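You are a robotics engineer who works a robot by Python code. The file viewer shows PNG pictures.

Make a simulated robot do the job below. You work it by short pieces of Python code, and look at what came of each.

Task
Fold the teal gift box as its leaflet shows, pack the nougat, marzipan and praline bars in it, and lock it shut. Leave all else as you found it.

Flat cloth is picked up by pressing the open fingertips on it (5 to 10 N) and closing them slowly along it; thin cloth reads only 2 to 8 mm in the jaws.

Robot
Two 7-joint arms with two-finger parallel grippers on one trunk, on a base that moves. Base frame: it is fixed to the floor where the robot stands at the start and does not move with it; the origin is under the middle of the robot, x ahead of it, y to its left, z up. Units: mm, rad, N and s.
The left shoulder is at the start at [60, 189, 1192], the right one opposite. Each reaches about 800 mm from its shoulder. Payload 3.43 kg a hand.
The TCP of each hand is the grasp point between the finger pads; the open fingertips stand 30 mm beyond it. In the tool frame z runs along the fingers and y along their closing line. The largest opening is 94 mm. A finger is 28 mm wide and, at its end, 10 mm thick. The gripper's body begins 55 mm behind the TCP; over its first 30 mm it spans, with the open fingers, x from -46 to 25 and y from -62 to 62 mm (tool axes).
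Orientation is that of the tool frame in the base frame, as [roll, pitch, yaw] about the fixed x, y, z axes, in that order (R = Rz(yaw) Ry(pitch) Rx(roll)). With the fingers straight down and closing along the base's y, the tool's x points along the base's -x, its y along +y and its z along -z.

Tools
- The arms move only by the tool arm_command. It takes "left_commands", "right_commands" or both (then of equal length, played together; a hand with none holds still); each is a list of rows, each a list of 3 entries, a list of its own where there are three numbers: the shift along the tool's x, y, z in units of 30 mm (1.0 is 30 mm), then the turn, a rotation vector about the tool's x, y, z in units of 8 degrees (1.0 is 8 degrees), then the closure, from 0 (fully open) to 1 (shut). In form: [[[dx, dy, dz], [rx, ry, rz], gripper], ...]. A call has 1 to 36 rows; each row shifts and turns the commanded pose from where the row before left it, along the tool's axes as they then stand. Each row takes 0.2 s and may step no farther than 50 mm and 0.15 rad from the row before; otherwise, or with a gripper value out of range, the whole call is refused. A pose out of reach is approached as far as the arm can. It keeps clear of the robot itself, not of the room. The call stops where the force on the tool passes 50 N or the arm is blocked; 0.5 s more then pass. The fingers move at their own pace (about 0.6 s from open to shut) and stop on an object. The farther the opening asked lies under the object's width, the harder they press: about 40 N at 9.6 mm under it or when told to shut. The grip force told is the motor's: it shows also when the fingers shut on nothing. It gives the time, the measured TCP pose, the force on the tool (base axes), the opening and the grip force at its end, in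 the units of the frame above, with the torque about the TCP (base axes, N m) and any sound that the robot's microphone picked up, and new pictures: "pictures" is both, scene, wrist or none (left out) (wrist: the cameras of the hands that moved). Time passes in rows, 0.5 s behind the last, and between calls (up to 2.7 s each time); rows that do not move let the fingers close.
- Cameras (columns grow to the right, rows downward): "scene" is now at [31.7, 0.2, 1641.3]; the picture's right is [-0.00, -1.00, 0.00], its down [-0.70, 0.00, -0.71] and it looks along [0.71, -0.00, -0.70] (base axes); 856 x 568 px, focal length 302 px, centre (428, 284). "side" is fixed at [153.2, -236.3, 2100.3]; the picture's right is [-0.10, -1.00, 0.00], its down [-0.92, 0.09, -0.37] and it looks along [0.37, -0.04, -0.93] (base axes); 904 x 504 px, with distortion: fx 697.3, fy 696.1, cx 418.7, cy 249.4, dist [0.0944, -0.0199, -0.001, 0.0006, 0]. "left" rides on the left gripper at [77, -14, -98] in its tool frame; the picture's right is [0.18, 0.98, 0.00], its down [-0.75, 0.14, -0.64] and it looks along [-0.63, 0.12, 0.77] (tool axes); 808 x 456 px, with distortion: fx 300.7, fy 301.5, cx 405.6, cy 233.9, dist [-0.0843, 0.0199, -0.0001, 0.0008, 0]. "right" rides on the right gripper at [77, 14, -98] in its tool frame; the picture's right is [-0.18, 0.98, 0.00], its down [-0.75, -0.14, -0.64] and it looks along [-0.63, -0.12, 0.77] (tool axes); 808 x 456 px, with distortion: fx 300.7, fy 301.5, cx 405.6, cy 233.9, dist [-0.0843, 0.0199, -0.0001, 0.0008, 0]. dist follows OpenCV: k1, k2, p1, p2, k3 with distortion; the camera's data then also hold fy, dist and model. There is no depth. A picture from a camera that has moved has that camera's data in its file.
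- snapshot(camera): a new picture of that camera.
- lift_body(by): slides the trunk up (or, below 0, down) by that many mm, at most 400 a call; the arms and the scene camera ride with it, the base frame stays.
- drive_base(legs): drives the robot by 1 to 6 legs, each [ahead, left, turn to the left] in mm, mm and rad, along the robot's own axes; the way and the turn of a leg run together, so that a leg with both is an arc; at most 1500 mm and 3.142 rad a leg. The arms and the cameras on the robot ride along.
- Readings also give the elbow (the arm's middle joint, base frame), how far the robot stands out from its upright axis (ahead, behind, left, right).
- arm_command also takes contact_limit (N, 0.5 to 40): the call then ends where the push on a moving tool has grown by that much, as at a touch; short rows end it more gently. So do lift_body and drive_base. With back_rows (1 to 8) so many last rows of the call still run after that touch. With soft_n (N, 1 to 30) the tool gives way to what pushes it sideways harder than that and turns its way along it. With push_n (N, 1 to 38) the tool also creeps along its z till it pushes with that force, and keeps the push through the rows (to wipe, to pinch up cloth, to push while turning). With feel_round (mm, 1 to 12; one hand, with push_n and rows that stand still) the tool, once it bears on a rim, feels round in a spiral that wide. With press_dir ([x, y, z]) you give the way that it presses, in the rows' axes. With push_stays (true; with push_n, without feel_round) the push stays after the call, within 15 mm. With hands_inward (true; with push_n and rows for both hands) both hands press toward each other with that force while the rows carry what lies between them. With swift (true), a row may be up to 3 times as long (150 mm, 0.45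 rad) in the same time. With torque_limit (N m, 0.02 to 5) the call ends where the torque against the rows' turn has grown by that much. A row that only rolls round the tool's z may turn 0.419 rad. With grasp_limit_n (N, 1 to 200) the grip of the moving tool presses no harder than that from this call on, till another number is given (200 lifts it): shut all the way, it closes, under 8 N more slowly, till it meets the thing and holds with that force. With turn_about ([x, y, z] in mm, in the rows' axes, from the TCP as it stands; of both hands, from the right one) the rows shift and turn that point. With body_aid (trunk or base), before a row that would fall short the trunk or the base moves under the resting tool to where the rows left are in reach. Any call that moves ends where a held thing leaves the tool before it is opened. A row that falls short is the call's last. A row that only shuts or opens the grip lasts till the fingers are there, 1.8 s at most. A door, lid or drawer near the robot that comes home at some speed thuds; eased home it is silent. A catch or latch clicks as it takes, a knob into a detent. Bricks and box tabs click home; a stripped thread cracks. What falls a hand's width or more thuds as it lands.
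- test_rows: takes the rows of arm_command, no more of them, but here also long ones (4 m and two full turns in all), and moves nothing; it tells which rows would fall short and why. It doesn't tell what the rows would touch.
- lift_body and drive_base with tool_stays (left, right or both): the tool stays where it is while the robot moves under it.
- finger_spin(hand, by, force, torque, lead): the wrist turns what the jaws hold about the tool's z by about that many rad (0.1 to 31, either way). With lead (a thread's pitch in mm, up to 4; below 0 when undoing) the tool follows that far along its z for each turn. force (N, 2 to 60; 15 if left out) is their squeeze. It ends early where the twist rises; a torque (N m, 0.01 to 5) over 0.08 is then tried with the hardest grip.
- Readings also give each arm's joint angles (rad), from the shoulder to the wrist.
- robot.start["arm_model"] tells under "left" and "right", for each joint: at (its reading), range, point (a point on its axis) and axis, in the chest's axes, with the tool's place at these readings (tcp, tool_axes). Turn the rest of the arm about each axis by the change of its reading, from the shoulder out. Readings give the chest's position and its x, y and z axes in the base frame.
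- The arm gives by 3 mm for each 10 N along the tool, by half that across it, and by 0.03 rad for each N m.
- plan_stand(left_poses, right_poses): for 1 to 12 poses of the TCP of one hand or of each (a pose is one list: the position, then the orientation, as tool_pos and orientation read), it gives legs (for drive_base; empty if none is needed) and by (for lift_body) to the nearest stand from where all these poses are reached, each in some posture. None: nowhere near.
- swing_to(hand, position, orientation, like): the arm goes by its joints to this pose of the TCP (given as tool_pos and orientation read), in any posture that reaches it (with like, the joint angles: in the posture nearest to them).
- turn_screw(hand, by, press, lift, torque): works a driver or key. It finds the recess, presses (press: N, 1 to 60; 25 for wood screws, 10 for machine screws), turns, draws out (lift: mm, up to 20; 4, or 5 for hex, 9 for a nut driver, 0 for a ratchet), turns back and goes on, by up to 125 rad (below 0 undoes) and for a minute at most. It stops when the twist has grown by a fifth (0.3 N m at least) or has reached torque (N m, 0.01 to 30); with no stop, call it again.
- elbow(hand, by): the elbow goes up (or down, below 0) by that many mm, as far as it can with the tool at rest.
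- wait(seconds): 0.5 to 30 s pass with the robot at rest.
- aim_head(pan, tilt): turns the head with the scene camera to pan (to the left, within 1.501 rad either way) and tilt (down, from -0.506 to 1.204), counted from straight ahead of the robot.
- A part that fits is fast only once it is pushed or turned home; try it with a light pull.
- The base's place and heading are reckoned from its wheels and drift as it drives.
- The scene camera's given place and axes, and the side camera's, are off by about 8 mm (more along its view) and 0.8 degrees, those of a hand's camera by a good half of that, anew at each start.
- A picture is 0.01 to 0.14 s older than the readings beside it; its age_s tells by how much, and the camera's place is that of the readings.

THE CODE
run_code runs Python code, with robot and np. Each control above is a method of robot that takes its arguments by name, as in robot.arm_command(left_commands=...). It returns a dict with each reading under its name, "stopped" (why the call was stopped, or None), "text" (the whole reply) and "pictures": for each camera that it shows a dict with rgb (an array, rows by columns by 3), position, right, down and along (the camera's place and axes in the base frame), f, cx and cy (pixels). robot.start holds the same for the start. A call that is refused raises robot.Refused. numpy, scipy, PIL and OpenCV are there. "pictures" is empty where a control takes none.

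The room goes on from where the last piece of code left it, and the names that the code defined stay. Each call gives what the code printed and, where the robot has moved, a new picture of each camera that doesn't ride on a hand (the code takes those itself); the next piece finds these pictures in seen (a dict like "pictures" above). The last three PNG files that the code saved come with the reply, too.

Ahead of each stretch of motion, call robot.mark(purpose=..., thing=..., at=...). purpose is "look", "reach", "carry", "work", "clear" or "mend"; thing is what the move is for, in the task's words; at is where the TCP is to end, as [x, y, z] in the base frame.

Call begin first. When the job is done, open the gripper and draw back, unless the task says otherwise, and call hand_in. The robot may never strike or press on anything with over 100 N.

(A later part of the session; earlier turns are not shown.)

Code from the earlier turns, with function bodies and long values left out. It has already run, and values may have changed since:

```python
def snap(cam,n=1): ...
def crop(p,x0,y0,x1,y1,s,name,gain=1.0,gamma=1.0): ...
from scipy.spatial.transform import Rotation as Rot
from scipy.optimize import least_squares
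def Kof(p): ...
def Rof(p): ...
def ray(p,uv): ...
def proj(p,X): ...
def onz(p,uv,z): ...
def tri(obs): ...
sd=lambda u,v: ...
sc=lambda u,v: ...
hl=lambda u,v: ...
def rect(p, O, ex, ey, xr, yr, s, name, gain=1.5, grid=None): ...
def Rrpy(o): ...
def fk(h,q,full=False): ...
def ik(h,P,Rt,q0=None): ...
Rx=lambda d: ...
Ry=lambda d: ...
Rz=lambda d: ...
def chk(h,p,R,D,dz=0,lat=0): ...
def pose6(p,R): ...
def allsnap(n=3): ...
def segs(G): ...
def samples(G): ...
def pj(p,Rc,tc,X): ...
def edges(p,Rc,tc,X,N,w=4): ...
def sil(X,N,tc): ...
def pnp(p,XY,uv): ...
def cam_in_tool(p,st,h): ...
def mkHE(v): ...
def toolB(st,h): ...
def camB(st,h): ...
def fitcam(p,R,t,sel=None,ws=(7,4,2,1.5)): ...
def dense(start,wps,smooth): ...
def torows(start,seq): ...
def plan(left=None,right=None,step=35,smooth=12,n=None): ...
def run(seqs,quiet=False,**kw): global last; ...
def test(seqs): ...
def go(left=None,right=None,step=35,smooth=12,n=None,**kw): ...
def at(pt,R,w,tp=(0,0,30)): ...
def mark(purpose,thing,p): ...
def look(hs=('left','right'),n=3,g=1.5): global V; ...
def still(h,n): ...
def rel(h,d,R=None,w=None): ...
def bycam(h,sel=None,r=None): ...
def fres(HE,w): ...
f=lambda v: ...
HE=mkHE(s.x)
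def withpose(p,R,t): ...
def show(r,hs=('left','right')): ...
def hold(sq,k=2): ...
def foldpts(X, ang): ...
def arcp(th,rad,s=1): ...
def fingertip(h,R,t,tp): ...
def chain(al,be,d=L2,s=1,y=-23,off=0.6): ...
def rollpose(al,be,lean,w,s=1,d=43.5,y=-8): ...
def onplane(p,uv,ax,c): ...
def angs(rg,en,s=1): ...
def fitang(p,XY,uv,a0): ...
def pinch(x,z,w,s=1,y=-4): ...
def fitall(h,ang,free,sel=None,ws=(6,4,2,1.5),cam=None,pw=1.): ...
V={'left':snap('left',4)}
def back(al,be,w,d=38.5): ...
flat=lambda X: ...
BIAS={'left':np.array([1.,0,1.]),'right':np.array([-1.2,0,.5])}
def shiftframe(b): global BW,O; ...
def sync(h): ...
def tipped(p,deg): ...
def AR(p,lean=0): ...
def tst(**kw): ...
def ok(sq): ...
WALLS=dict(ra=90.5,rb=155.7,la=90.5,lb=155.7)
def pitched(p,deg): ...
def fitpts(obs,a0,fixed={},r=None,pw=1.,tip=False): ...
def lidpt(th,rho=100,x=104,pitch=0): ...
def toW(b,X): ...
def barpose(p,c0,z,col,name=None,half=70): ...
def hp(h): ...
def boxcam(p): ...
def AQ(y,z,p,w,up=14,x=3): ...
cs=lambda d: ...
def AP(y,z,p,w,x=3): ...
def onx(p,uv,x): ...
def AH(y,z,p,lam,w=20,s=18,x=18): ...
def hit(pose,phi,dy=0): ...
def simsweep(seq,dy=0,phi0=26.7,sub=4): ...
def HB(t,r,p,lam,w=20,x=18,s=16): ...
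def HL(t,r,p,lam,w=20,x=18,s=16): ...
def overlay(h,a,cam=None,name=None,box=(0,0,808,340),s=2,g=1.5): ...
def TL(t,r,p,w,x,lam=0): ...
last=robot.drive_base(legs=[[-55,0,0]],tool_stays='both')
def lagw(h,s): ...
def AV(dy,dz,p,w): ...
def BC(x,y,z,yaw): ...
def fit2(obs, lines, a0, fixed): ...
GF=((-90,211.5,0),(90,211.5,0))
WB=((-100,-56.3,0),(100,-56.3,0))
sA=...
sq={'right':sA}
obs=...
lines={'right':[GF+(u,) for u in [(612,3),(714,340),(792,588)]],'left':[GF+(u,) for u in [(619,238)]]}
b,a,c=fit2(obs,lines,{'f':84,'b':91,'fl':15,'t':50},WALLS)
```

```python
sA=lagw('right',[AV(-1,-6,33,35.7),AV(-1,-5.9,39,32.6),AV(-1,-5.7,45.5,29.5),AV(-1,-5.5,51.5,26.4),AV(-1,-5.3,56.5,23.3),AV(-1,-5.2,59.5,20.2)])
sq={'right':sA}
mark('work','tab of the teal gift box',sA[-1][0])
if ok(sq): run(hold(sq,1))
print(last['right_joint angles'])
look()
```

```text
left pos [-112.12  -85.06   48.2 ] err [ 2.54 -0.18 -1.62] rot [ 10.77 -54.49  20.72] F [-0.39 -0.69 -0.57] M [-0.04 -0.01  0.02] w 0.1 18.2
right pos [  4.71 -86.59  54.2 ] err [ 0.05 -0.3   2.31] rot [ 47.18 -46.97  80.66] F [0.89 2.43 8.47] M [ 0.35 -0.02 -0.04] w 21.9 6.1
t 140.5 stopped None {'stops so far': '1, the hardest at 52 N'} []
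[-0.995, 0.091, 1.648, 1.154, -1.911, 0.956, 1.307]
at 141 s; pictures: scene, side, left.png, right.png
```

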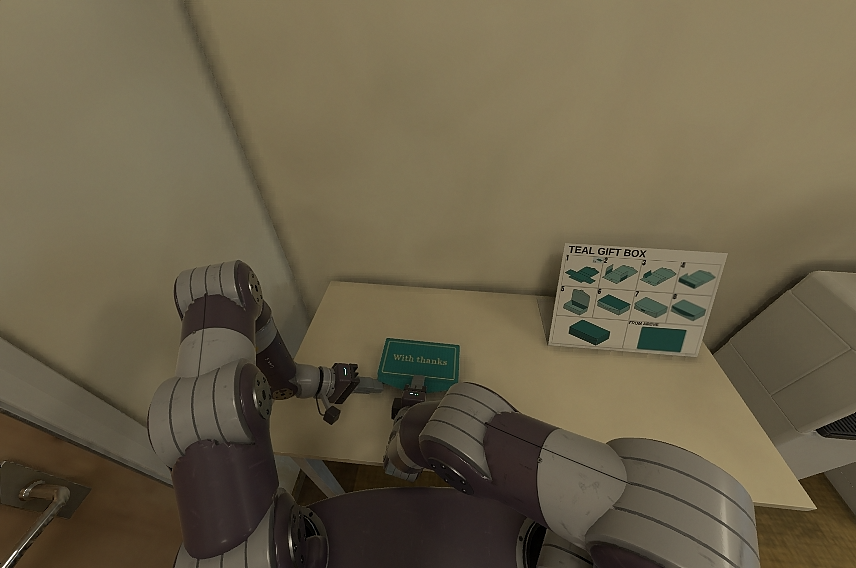

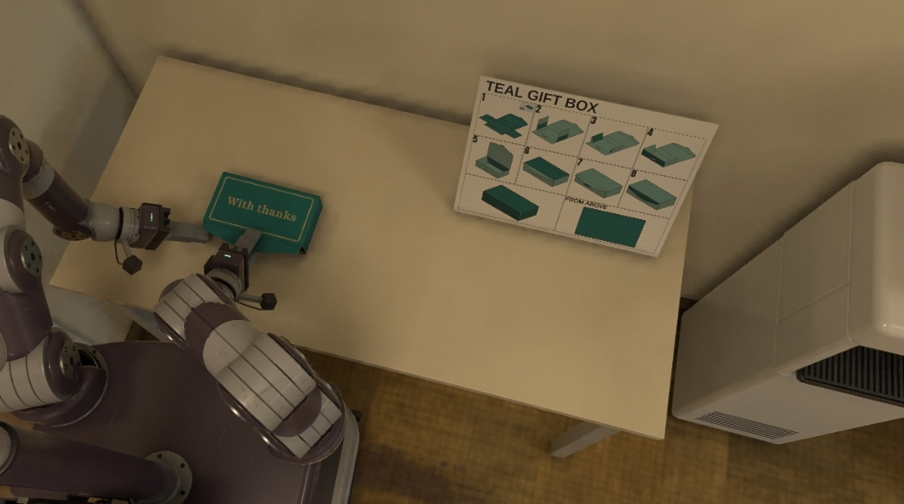

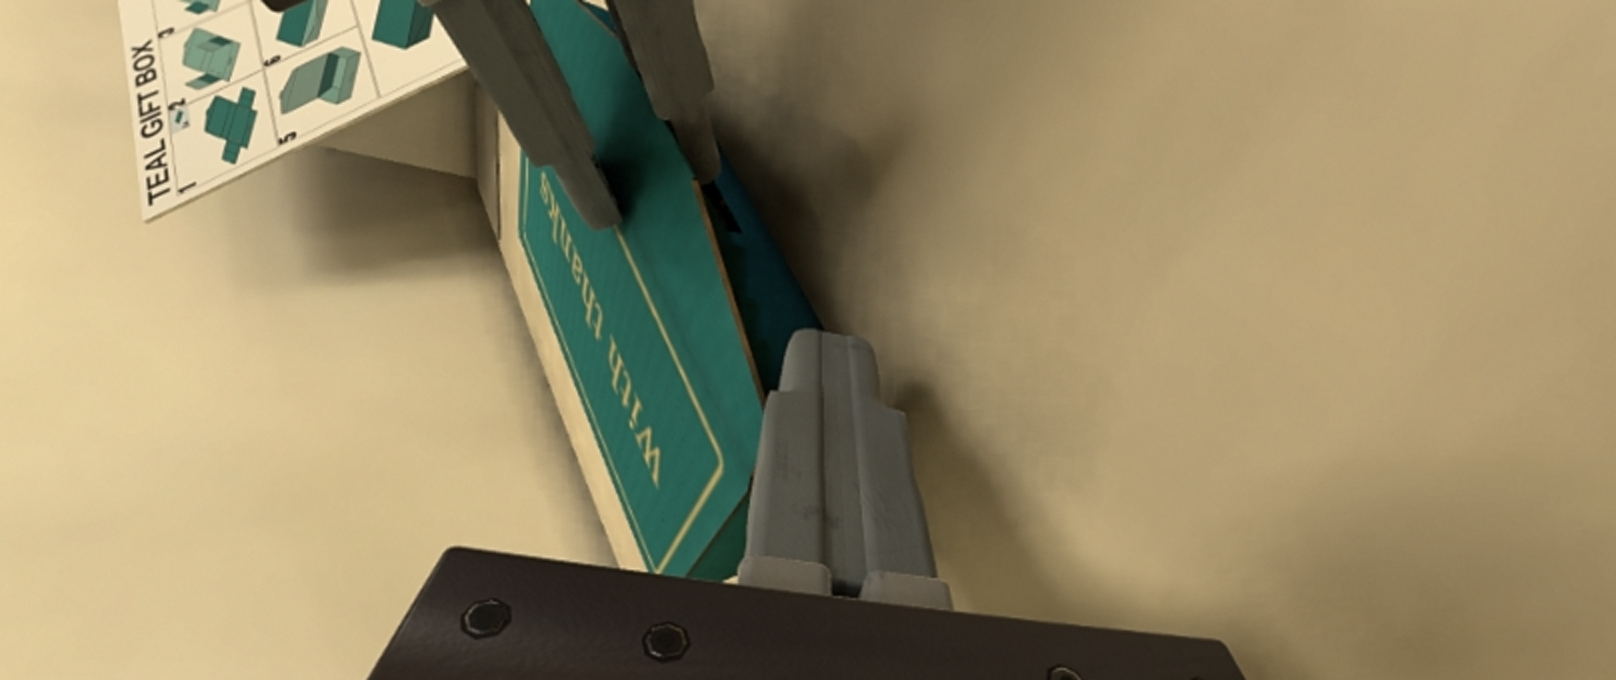

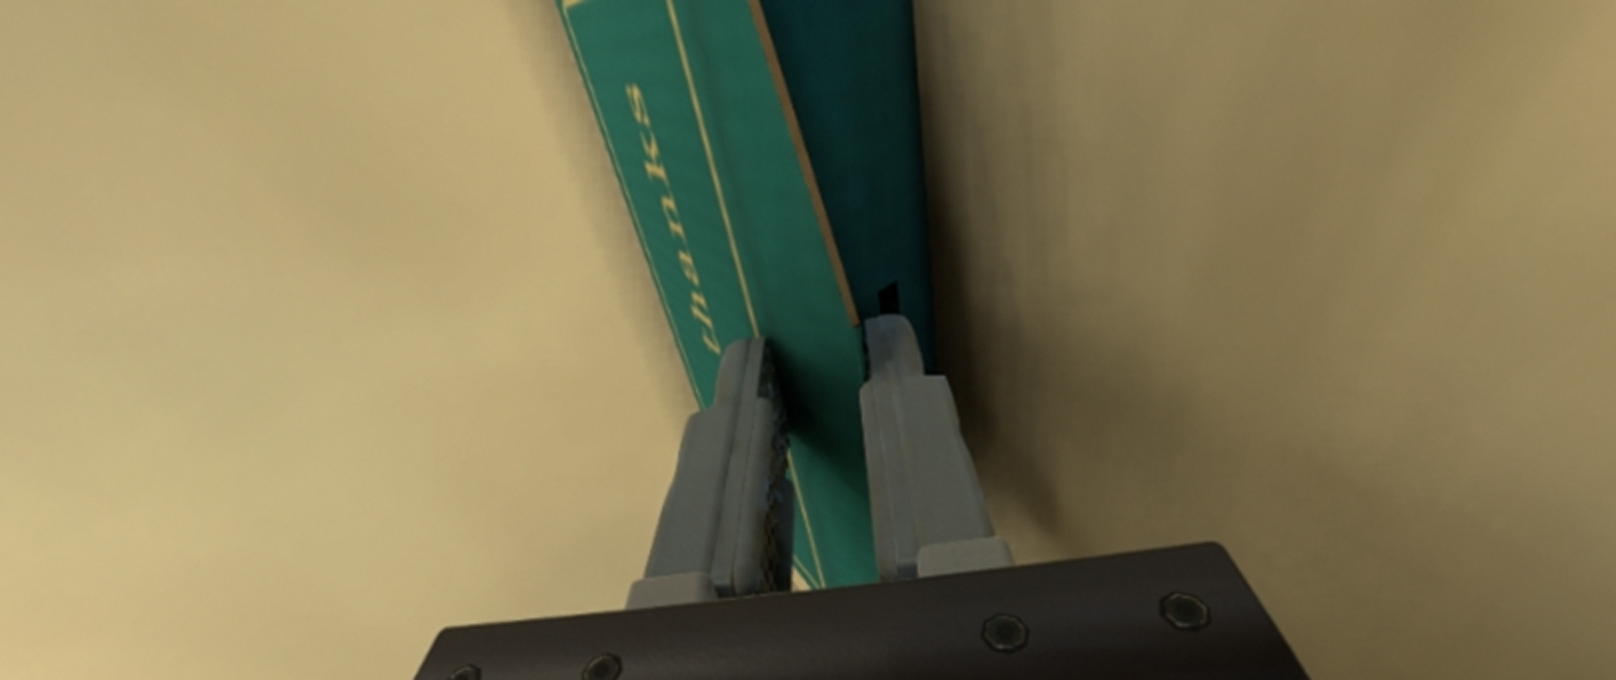

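```python
obs={'right':[((92,115.5,0),(567,3)),((30,251),(854,323)),((19.5,-70.1,0),(898,281)),((19.5,-77.1,0),(878,291))],
'left':[((-92,211.5,0),(721,465)),((-19.5,-70.1,0),(741,233)),((-30,251),(696,182))]}
lines={'right':[GF+(u,) for u in [(672,3),(757,335),(822,585)]]+[WB+(u,) for u in [(913,10),(935,350)]],'left':[GF+(u,) for u in [(617,232)]]+[WB+((822,325),)]}
b,a,c=fit2(obs,lines,{'f':84,'b':91,'fl':15},dict(WALLS,t=138))
overlay('right',a,c['right'],box=(330,100,520,270),s=7,g=2)
crop(V['left'],280,0,400,130,10,'l.png',2.6)
Rt=c['right'][0]@HE['right'][0].T;pt=fingertip('right',*c['right'],(0,0,0))
print('T,F in tool',(foldpts([[0,251,.6],[0,220,.6]],a)-pt)@Rt)
```

```text
box [ 2.23  2.45 -1.08] {'f': 75.1, 'b': 90.2, 'fl': 12.0} res [-0.1 -0.   0.5  0.1 -0.8 -0.3  0.2  0.4  0.5  0.  -0.4 -0.2 -0.   0.5 -1.   0.6 -0.2 -0.6  0.7 -0.1  0.4]
rear pad [  3.6  -57.98  49.77] front pad [  3.8  -68.7   30.67] B corner [-90.43 -64.49  38.01]
L,F,T,tip,walltop [[55.9, 50.1], [-58.6, 49.7], [-88.9, 43.2], [-77.9, 36.8], [-68.1, 46.0]]
T,F in tool [[ -4.22   9.94   6.32]
 [ -3.62 -10.6   29.53]]
at 141 s; pictures: right_ov.png, l.png
```

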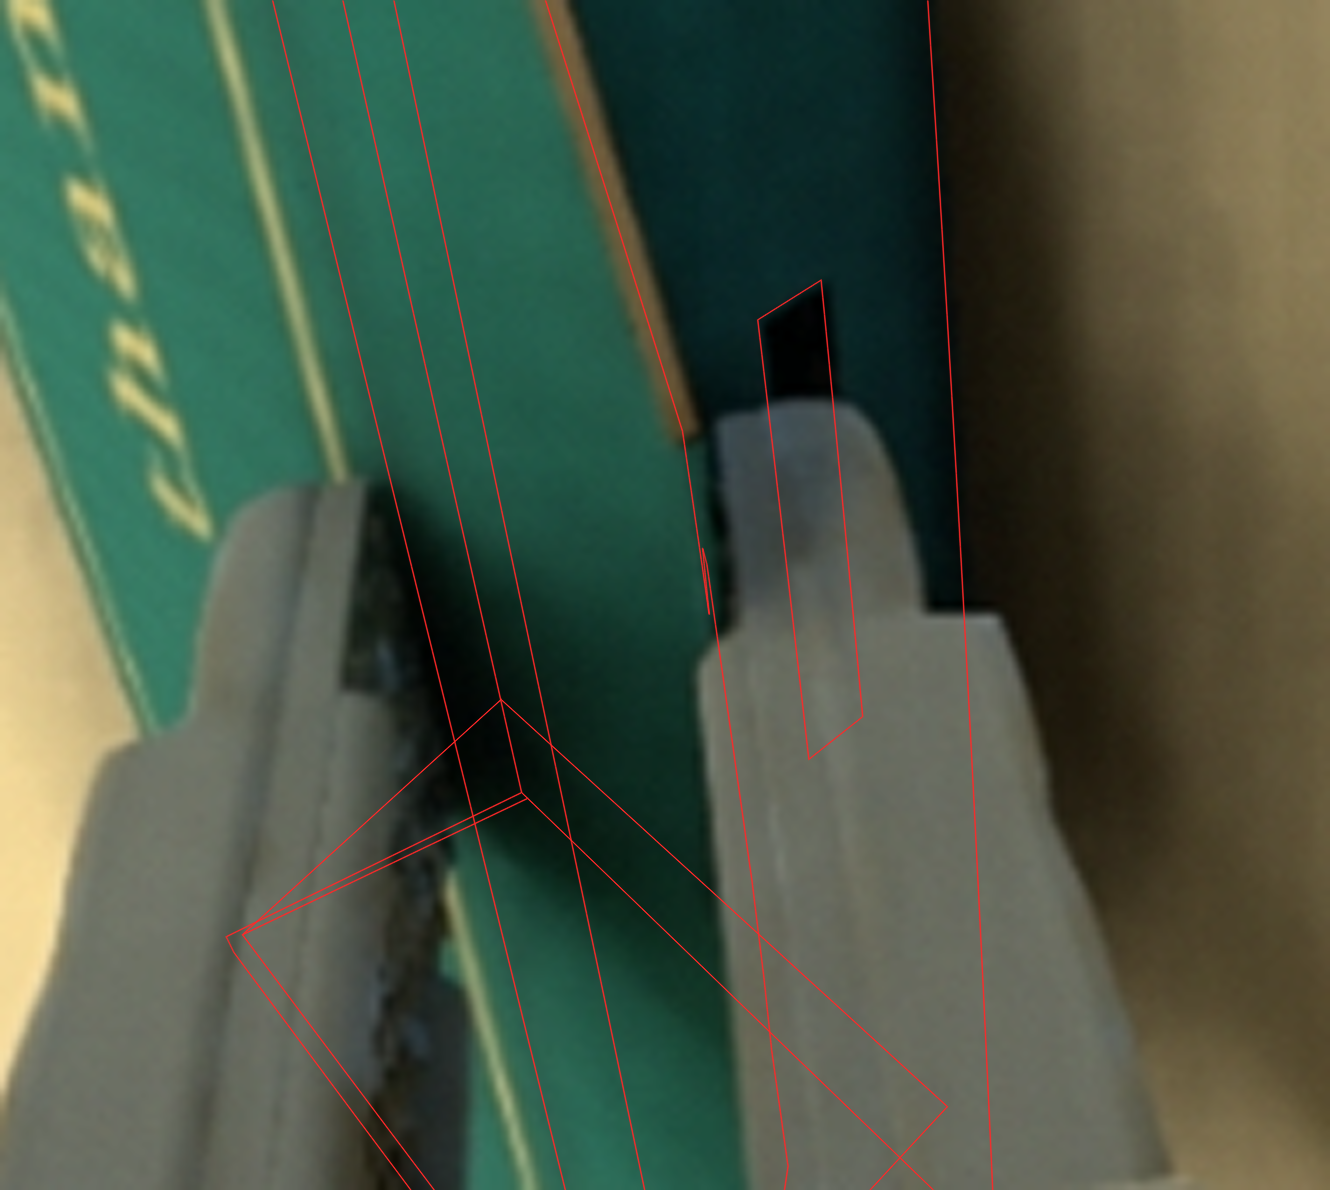

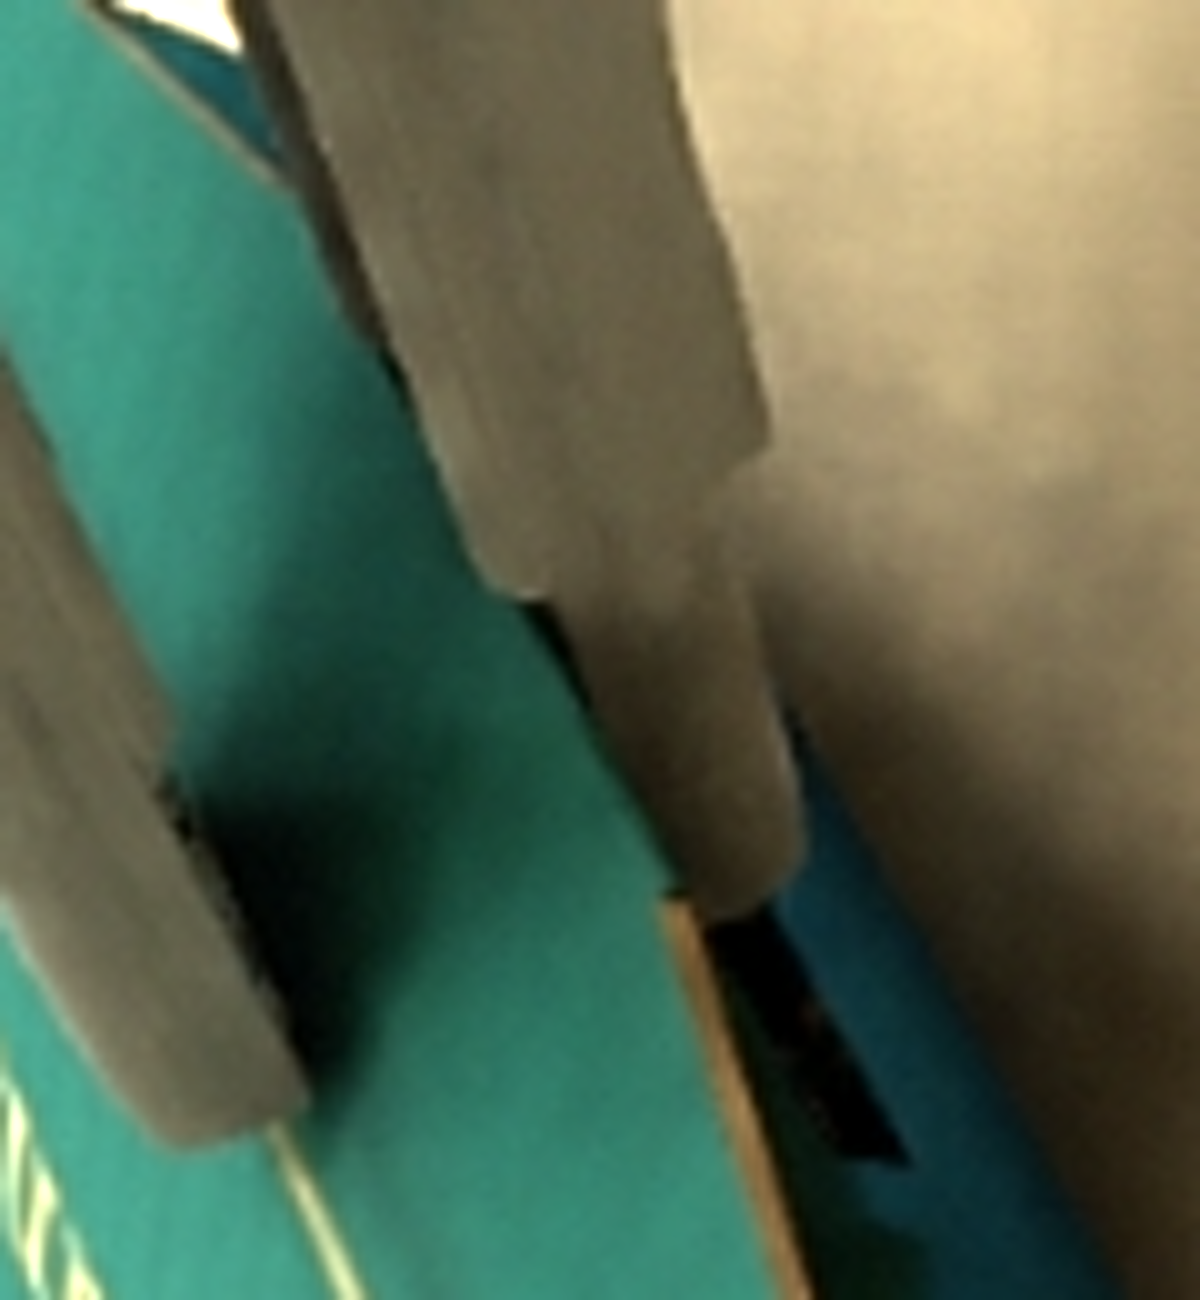

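```python
sA=lagw('right',[AV(-1,-5.3,58,24),AV(-.7,-5.4,56,28),AV(-.4,-5.5,53.5,32),AV(0,-5.6,51,36),AV(0,-5.6,49,40)])
sq={'right':sA}
mark('work','tab of the teal gift box',sA[-1][0])
if ok(sq): run(sq)
look()
```

```text
left pos [-111.98  -85.44   48.3 ] err [ 2.68 -0.56 -1.52] rot [ 10.77 -54.49  20.72] F [-0.07 -0.98 -0.5 ] M [-0.03 -0.   -0.03] w 0.1 18.4
right pos [  4.75 -91.14  54.5 ] err [ 0.09 -1.07  4.94] rot [ 39.57 -39.09  83.44] F [-0.24  0.66 15.1 ] M [ 0.52 -0.09 -0.05] w 37.9 6.1
t 141.8 stopped None {'stops so far': '1, the hardest at 52 N'} []
at 142 s; pictures: scene, side, left.png, right.png
```

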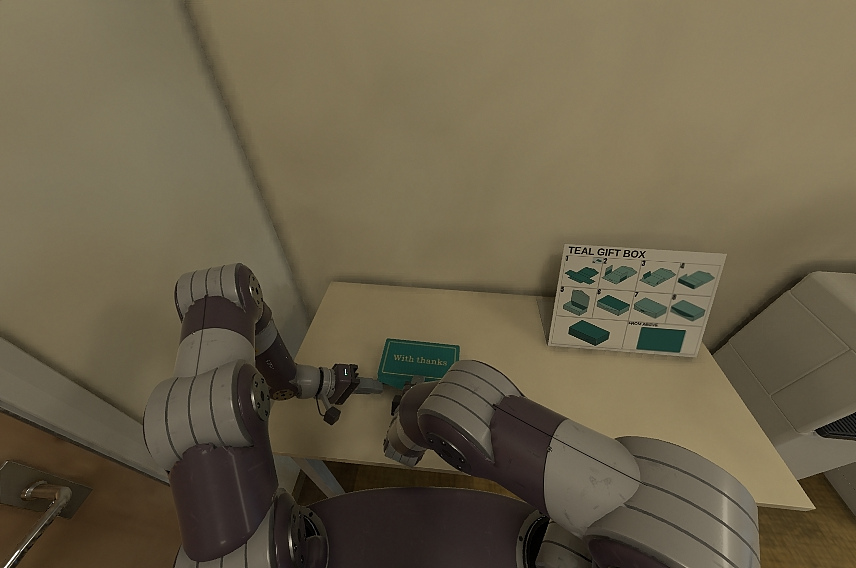

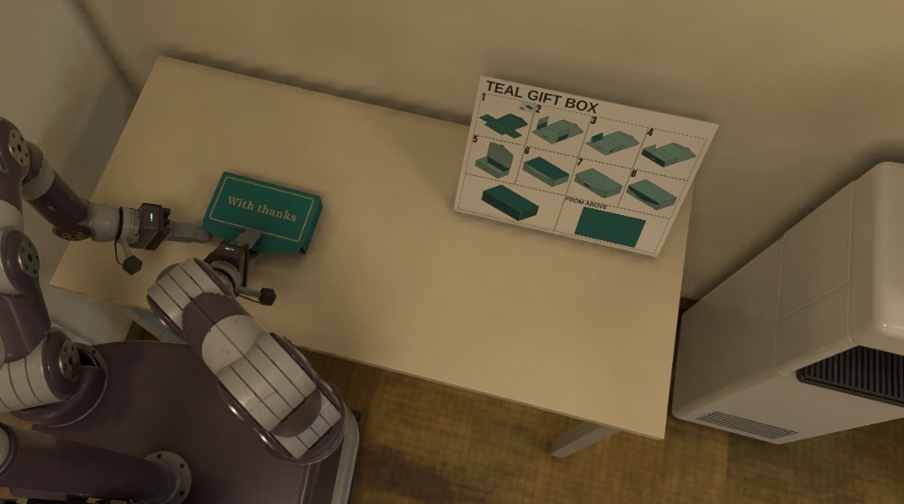

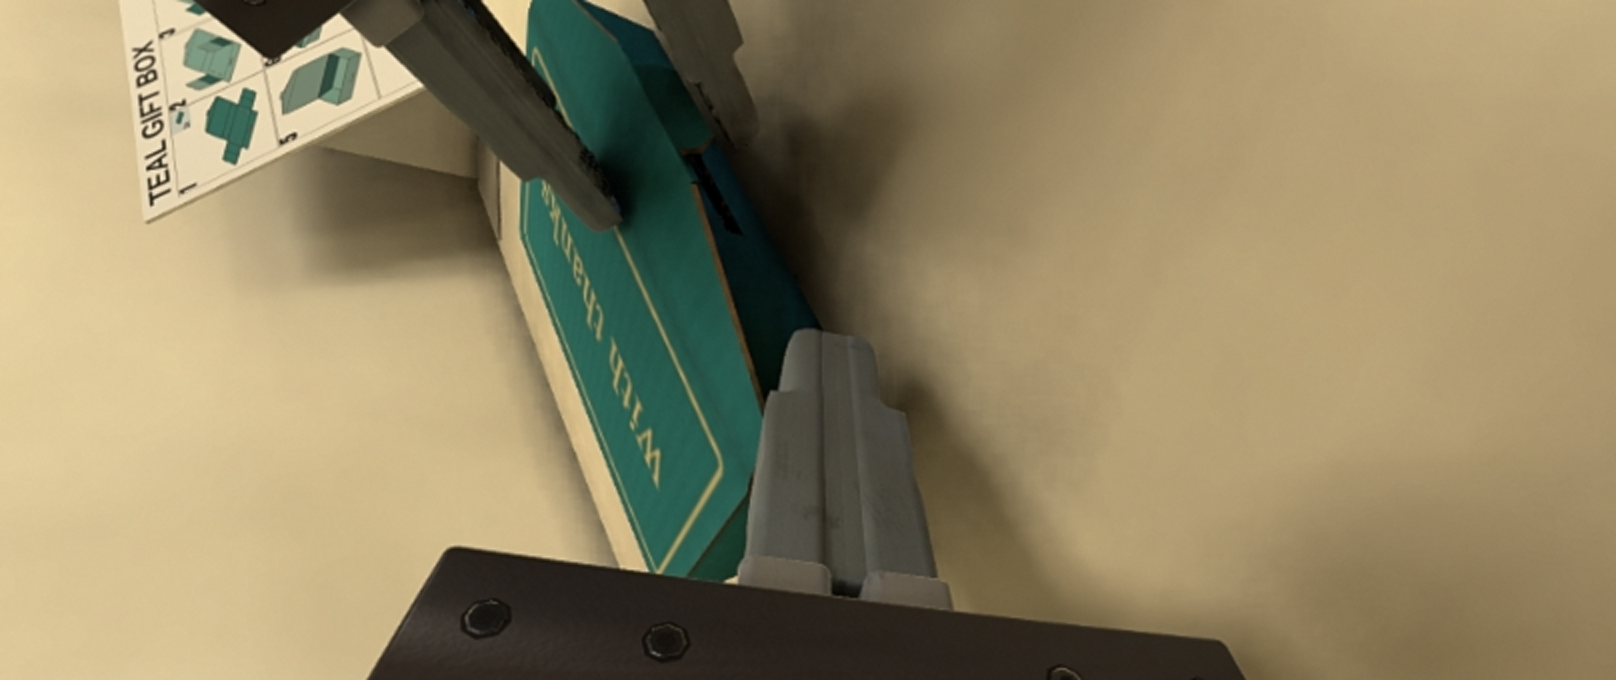

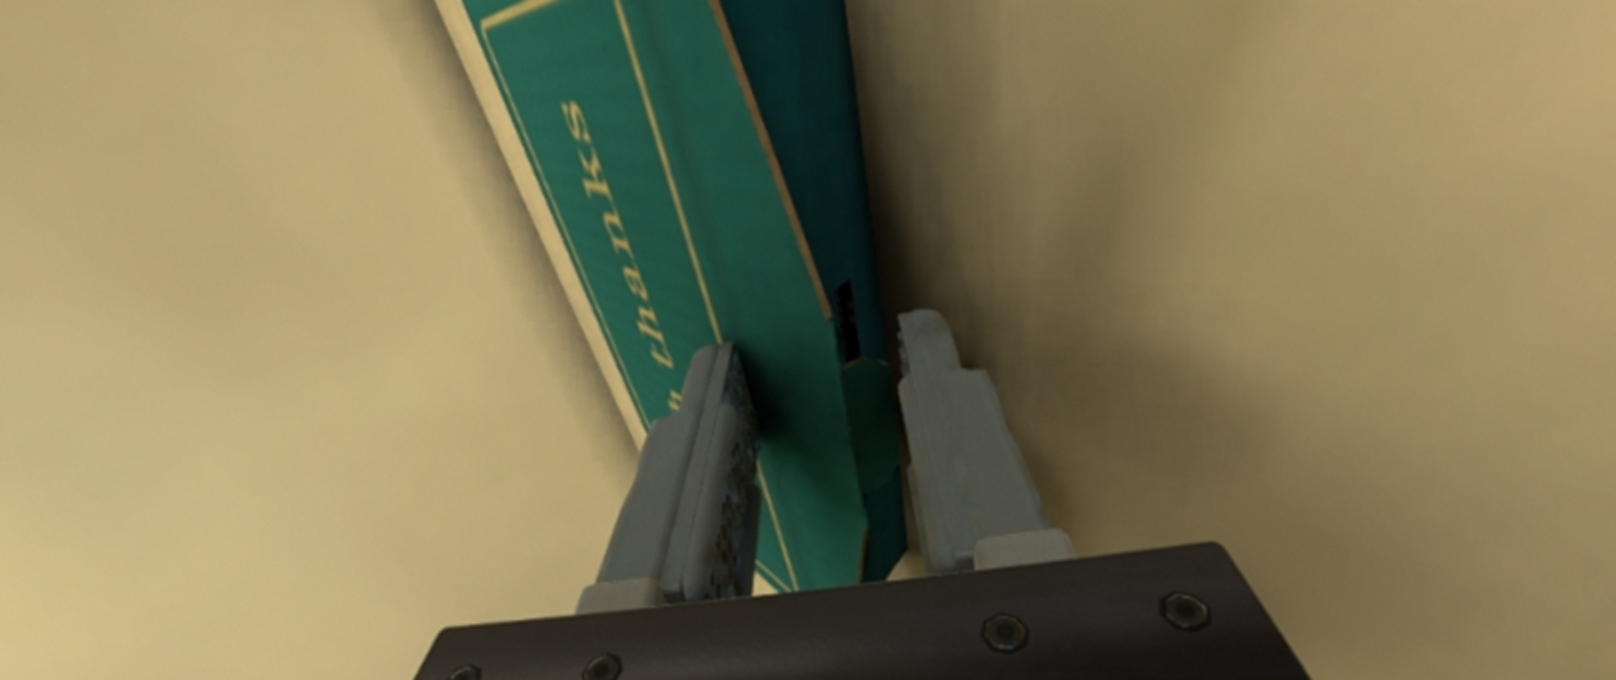

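```python
look(n=6)
obs={'right':[((92,115.5,0),(484,24)),((30,251),(828,318)),((19.5,-70.1,0),(850,279)),((18,252),(843,366)),((18,258.5),(873,360)),((13.5,263.7),(890,366)),((-13.5,263.7),(897,468)),((-18,252),(862,493)),((-30,251),(864,531))],
'left':[((-92,211.5,0),(721,467)),((92,211.5,0),(535,50)),((-19.5,-70.1,0),(742,234)),((-30,251),(694,184)),((-18,252),(680,154)),((-13.5,263.7),(712,138))]}
lines={'right':[GF+(u,) for u in [(619,3),(720,340),(796,588)]]+[WB+(u,) for u in [(846,10),(886,340)]],'left':[GF+(u,) for u in [(617,232)]]+[WB+((821,325),)]}
b,a,c=fit2(obs,lines,{'f':78,'b':91,'fl':12,'t':70},WALLS)
overlay('right',a,c['right'],box=(370,120,490,290),s=8,g=3)
overlay('left',a,c['left'],box=(280,0,400,130),s=10,g=3)
crop(V['right'],370,120,490,290,8,'r.png',3.5)
```

```text
box [ 2.67  2.36 -0.74] {'f': 73.6, 'b': 90.7, 'fl': 10.0, 't': 66.6} res [-0.7  0.5  0.3  0.7  0.4  0.3 -0.6  1.7 -2.2 -0.8  0.7  0.9  2.1 -3.3  0.2  0.6  0.2 -0.9  0.   0.4  0.5 -0.8 -0.   1.1 -1.3 -0.  -0.6  0.6  1.1 -1.   0.9
 -0.5  0.1  0.6 -0.9 -0.   0.7]
rear pad [  3.11 -57.75  48.86] front pad [  3.54 -81.79  19.56] B corner [-90.27 -65.44  38.41]
L,F,T,tip,walltop [[55.4, 50.1], [-59.1, 49.7], [-89.6, 44.2], [-92.6, 31.8], [-69.3, 45.7]]
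at 142 s; pictures: right_ov.png, left_ov.png, r.png
```

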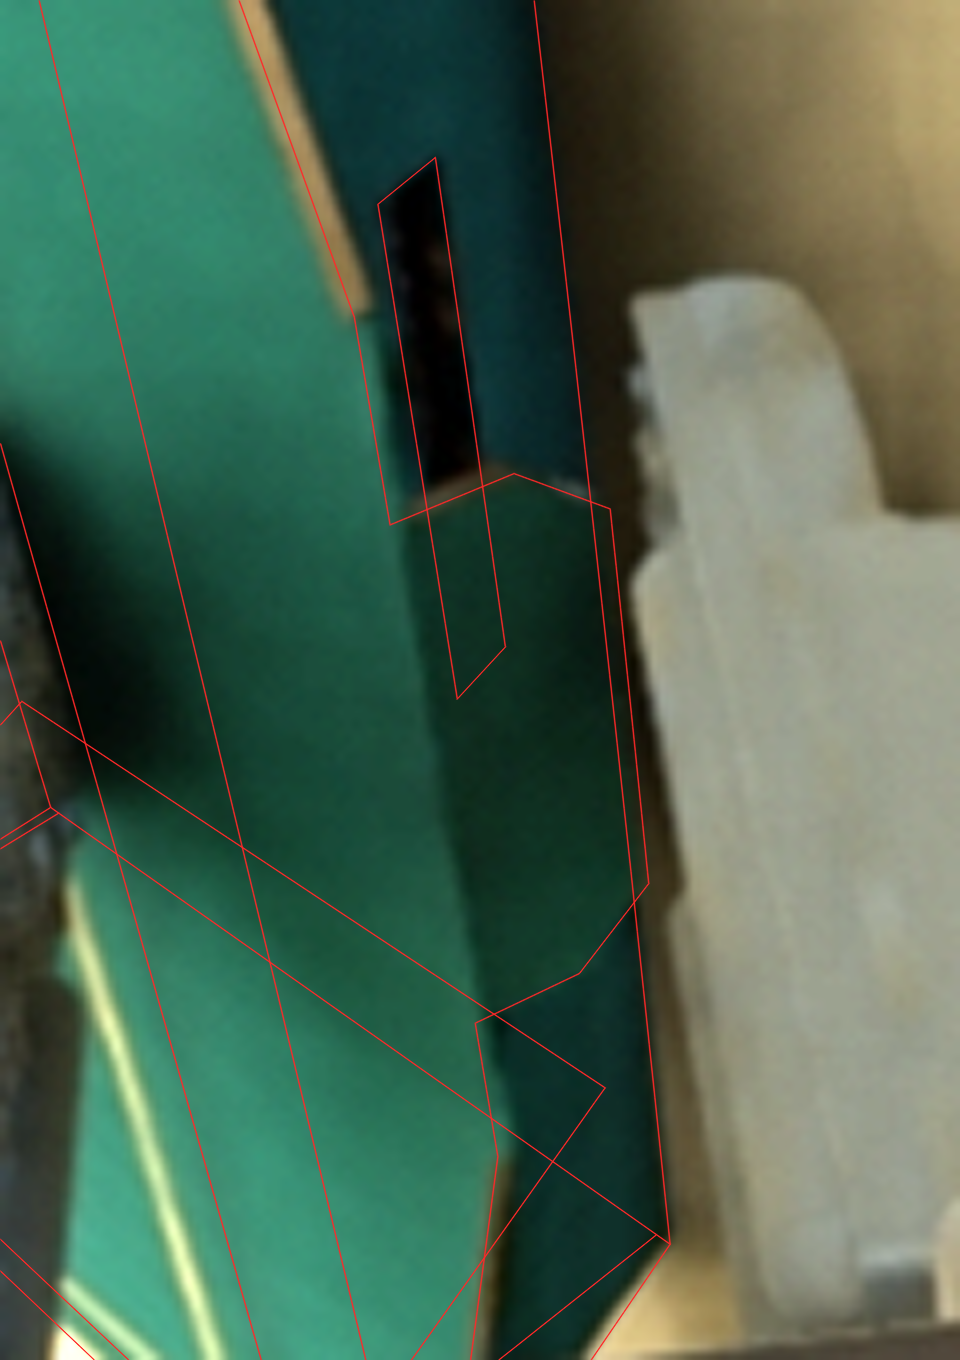

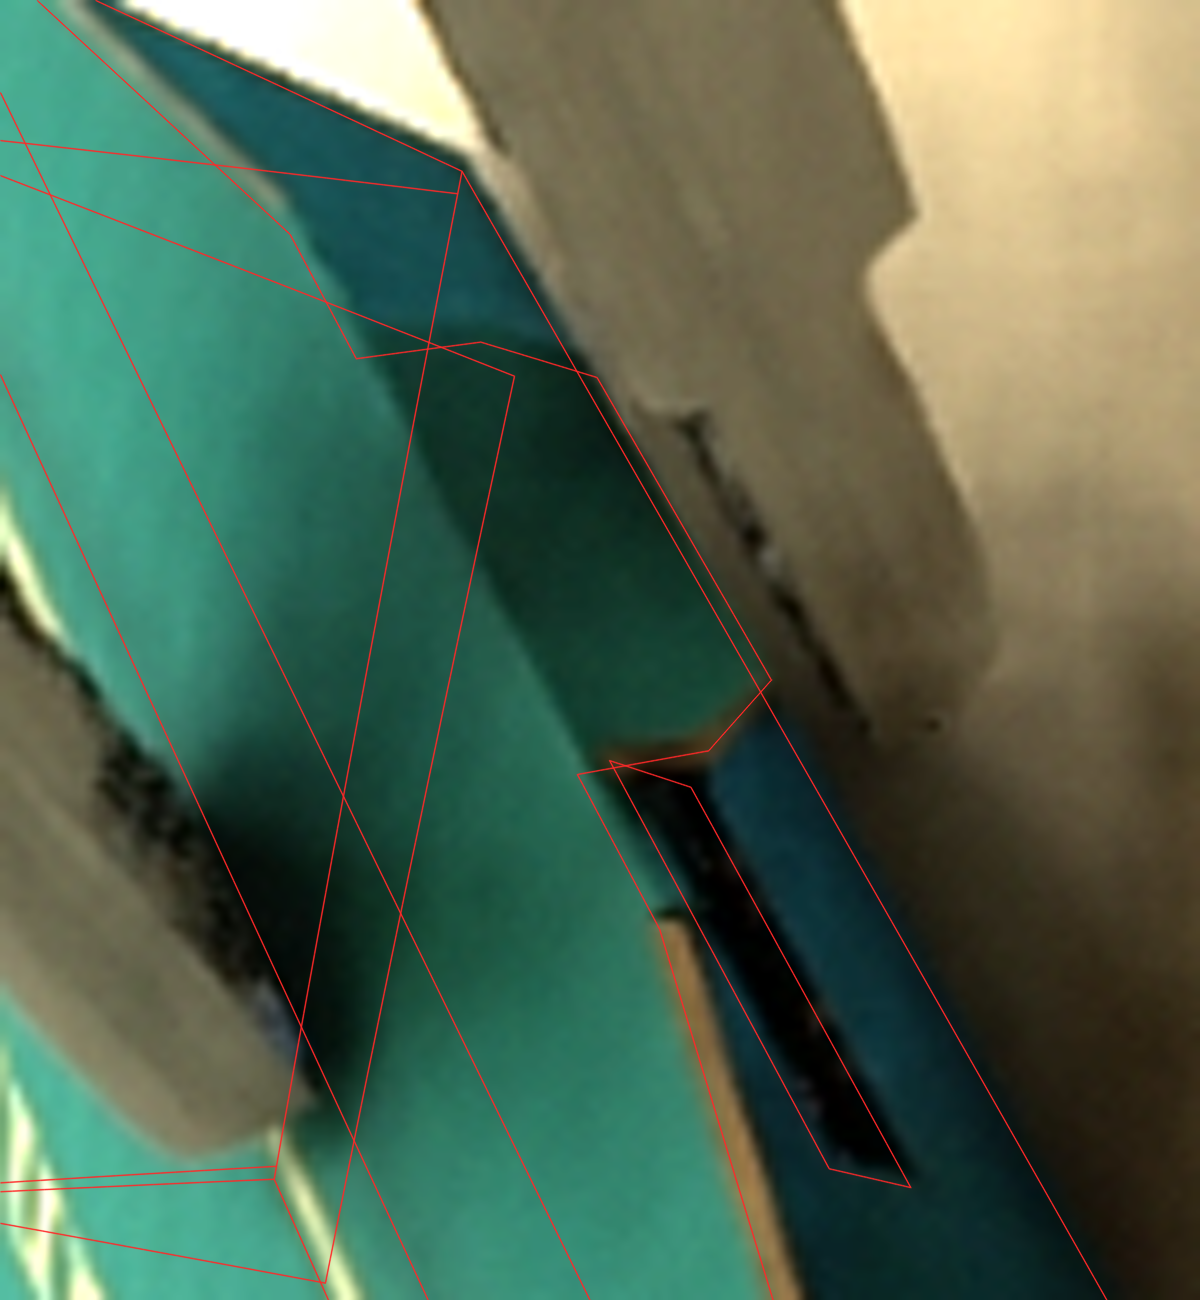

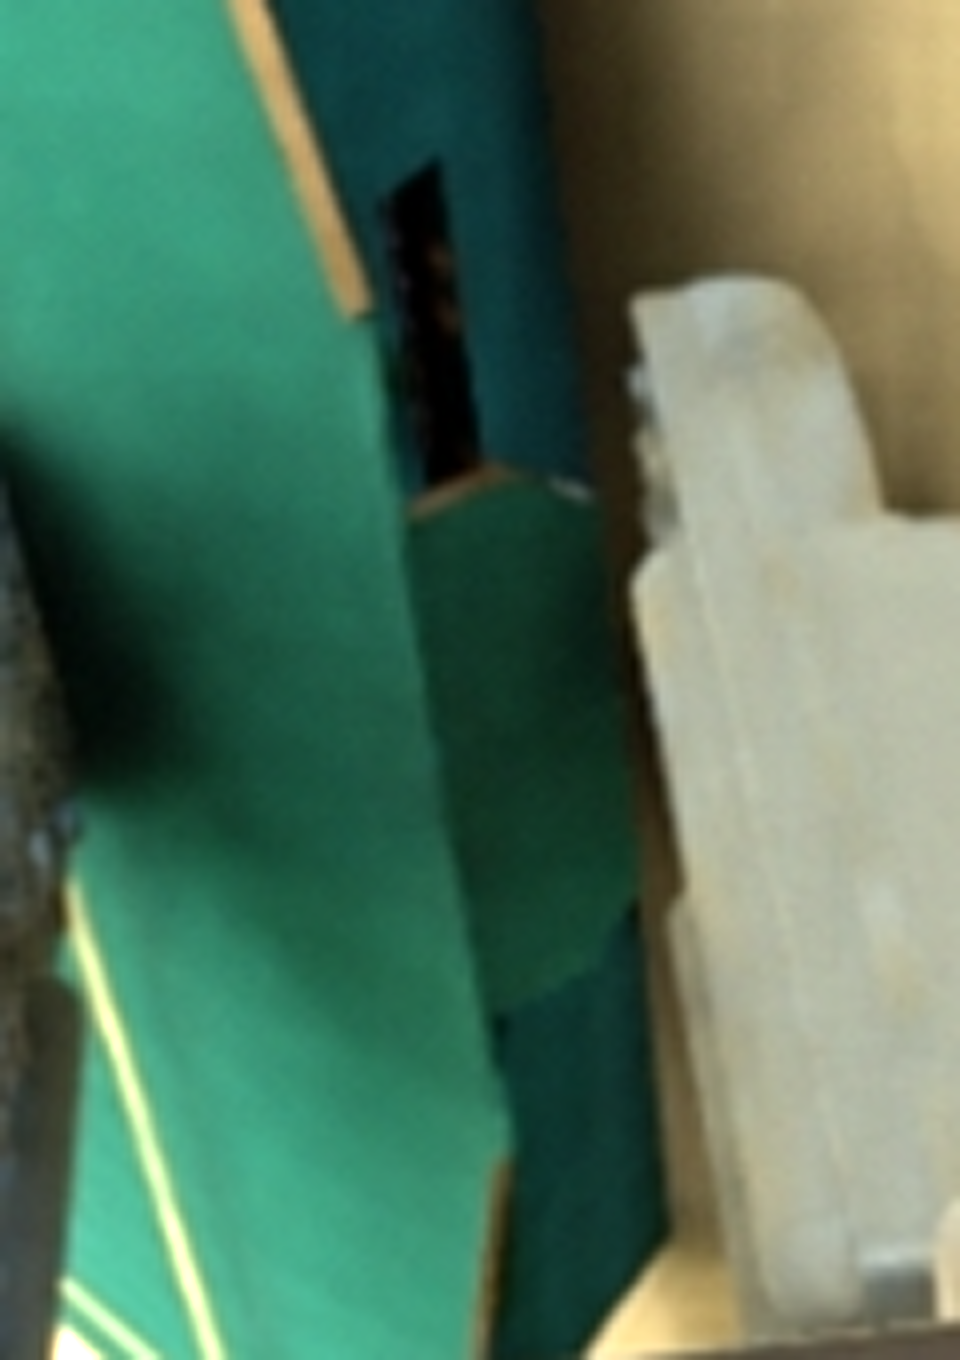

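```python
sA=lagw('right',[AV(0,-5.4,52,36),AV(-.3,-5.3,55,31.5),AV(-.6,-5.2,57.5,26.5),AV(-1,-5,59,21.5),AV(-2.2,-4.6,59,16.5),AV(-3.4,-4.2,59,12.2),AV(-4.3,-3.6,59,7),AV(-5,-3,59,0)])
sq={'right':sA}
mark('work','tab of the teal gift box',sA[-1][0])
if ok(sq): run(hold(sq,2))
look()
```

```text
left pos [-112.22  -84.78   48.2 ] err [ 2.44  0.1  -1.62] rot [ 10.77 -54.49  20.72] F [ 0.01  0.51 -0.23] M [0.01 0.   0.01] w 0.1 18.5
right pos [  5.77 -84.82  62.6 ] err [ 1.11  0.21 -0.42] rot [ 46.45 -46.15  81.08] F [0.09 0.53 0.11] M [ 0.05 -0.    0.  ] w 11.8 12.9
t 145.2 stopped None {'stops so far': '1, the hardest at 52 N'} []
at 145 s; pictures: scene, side, left.png, right.png
```

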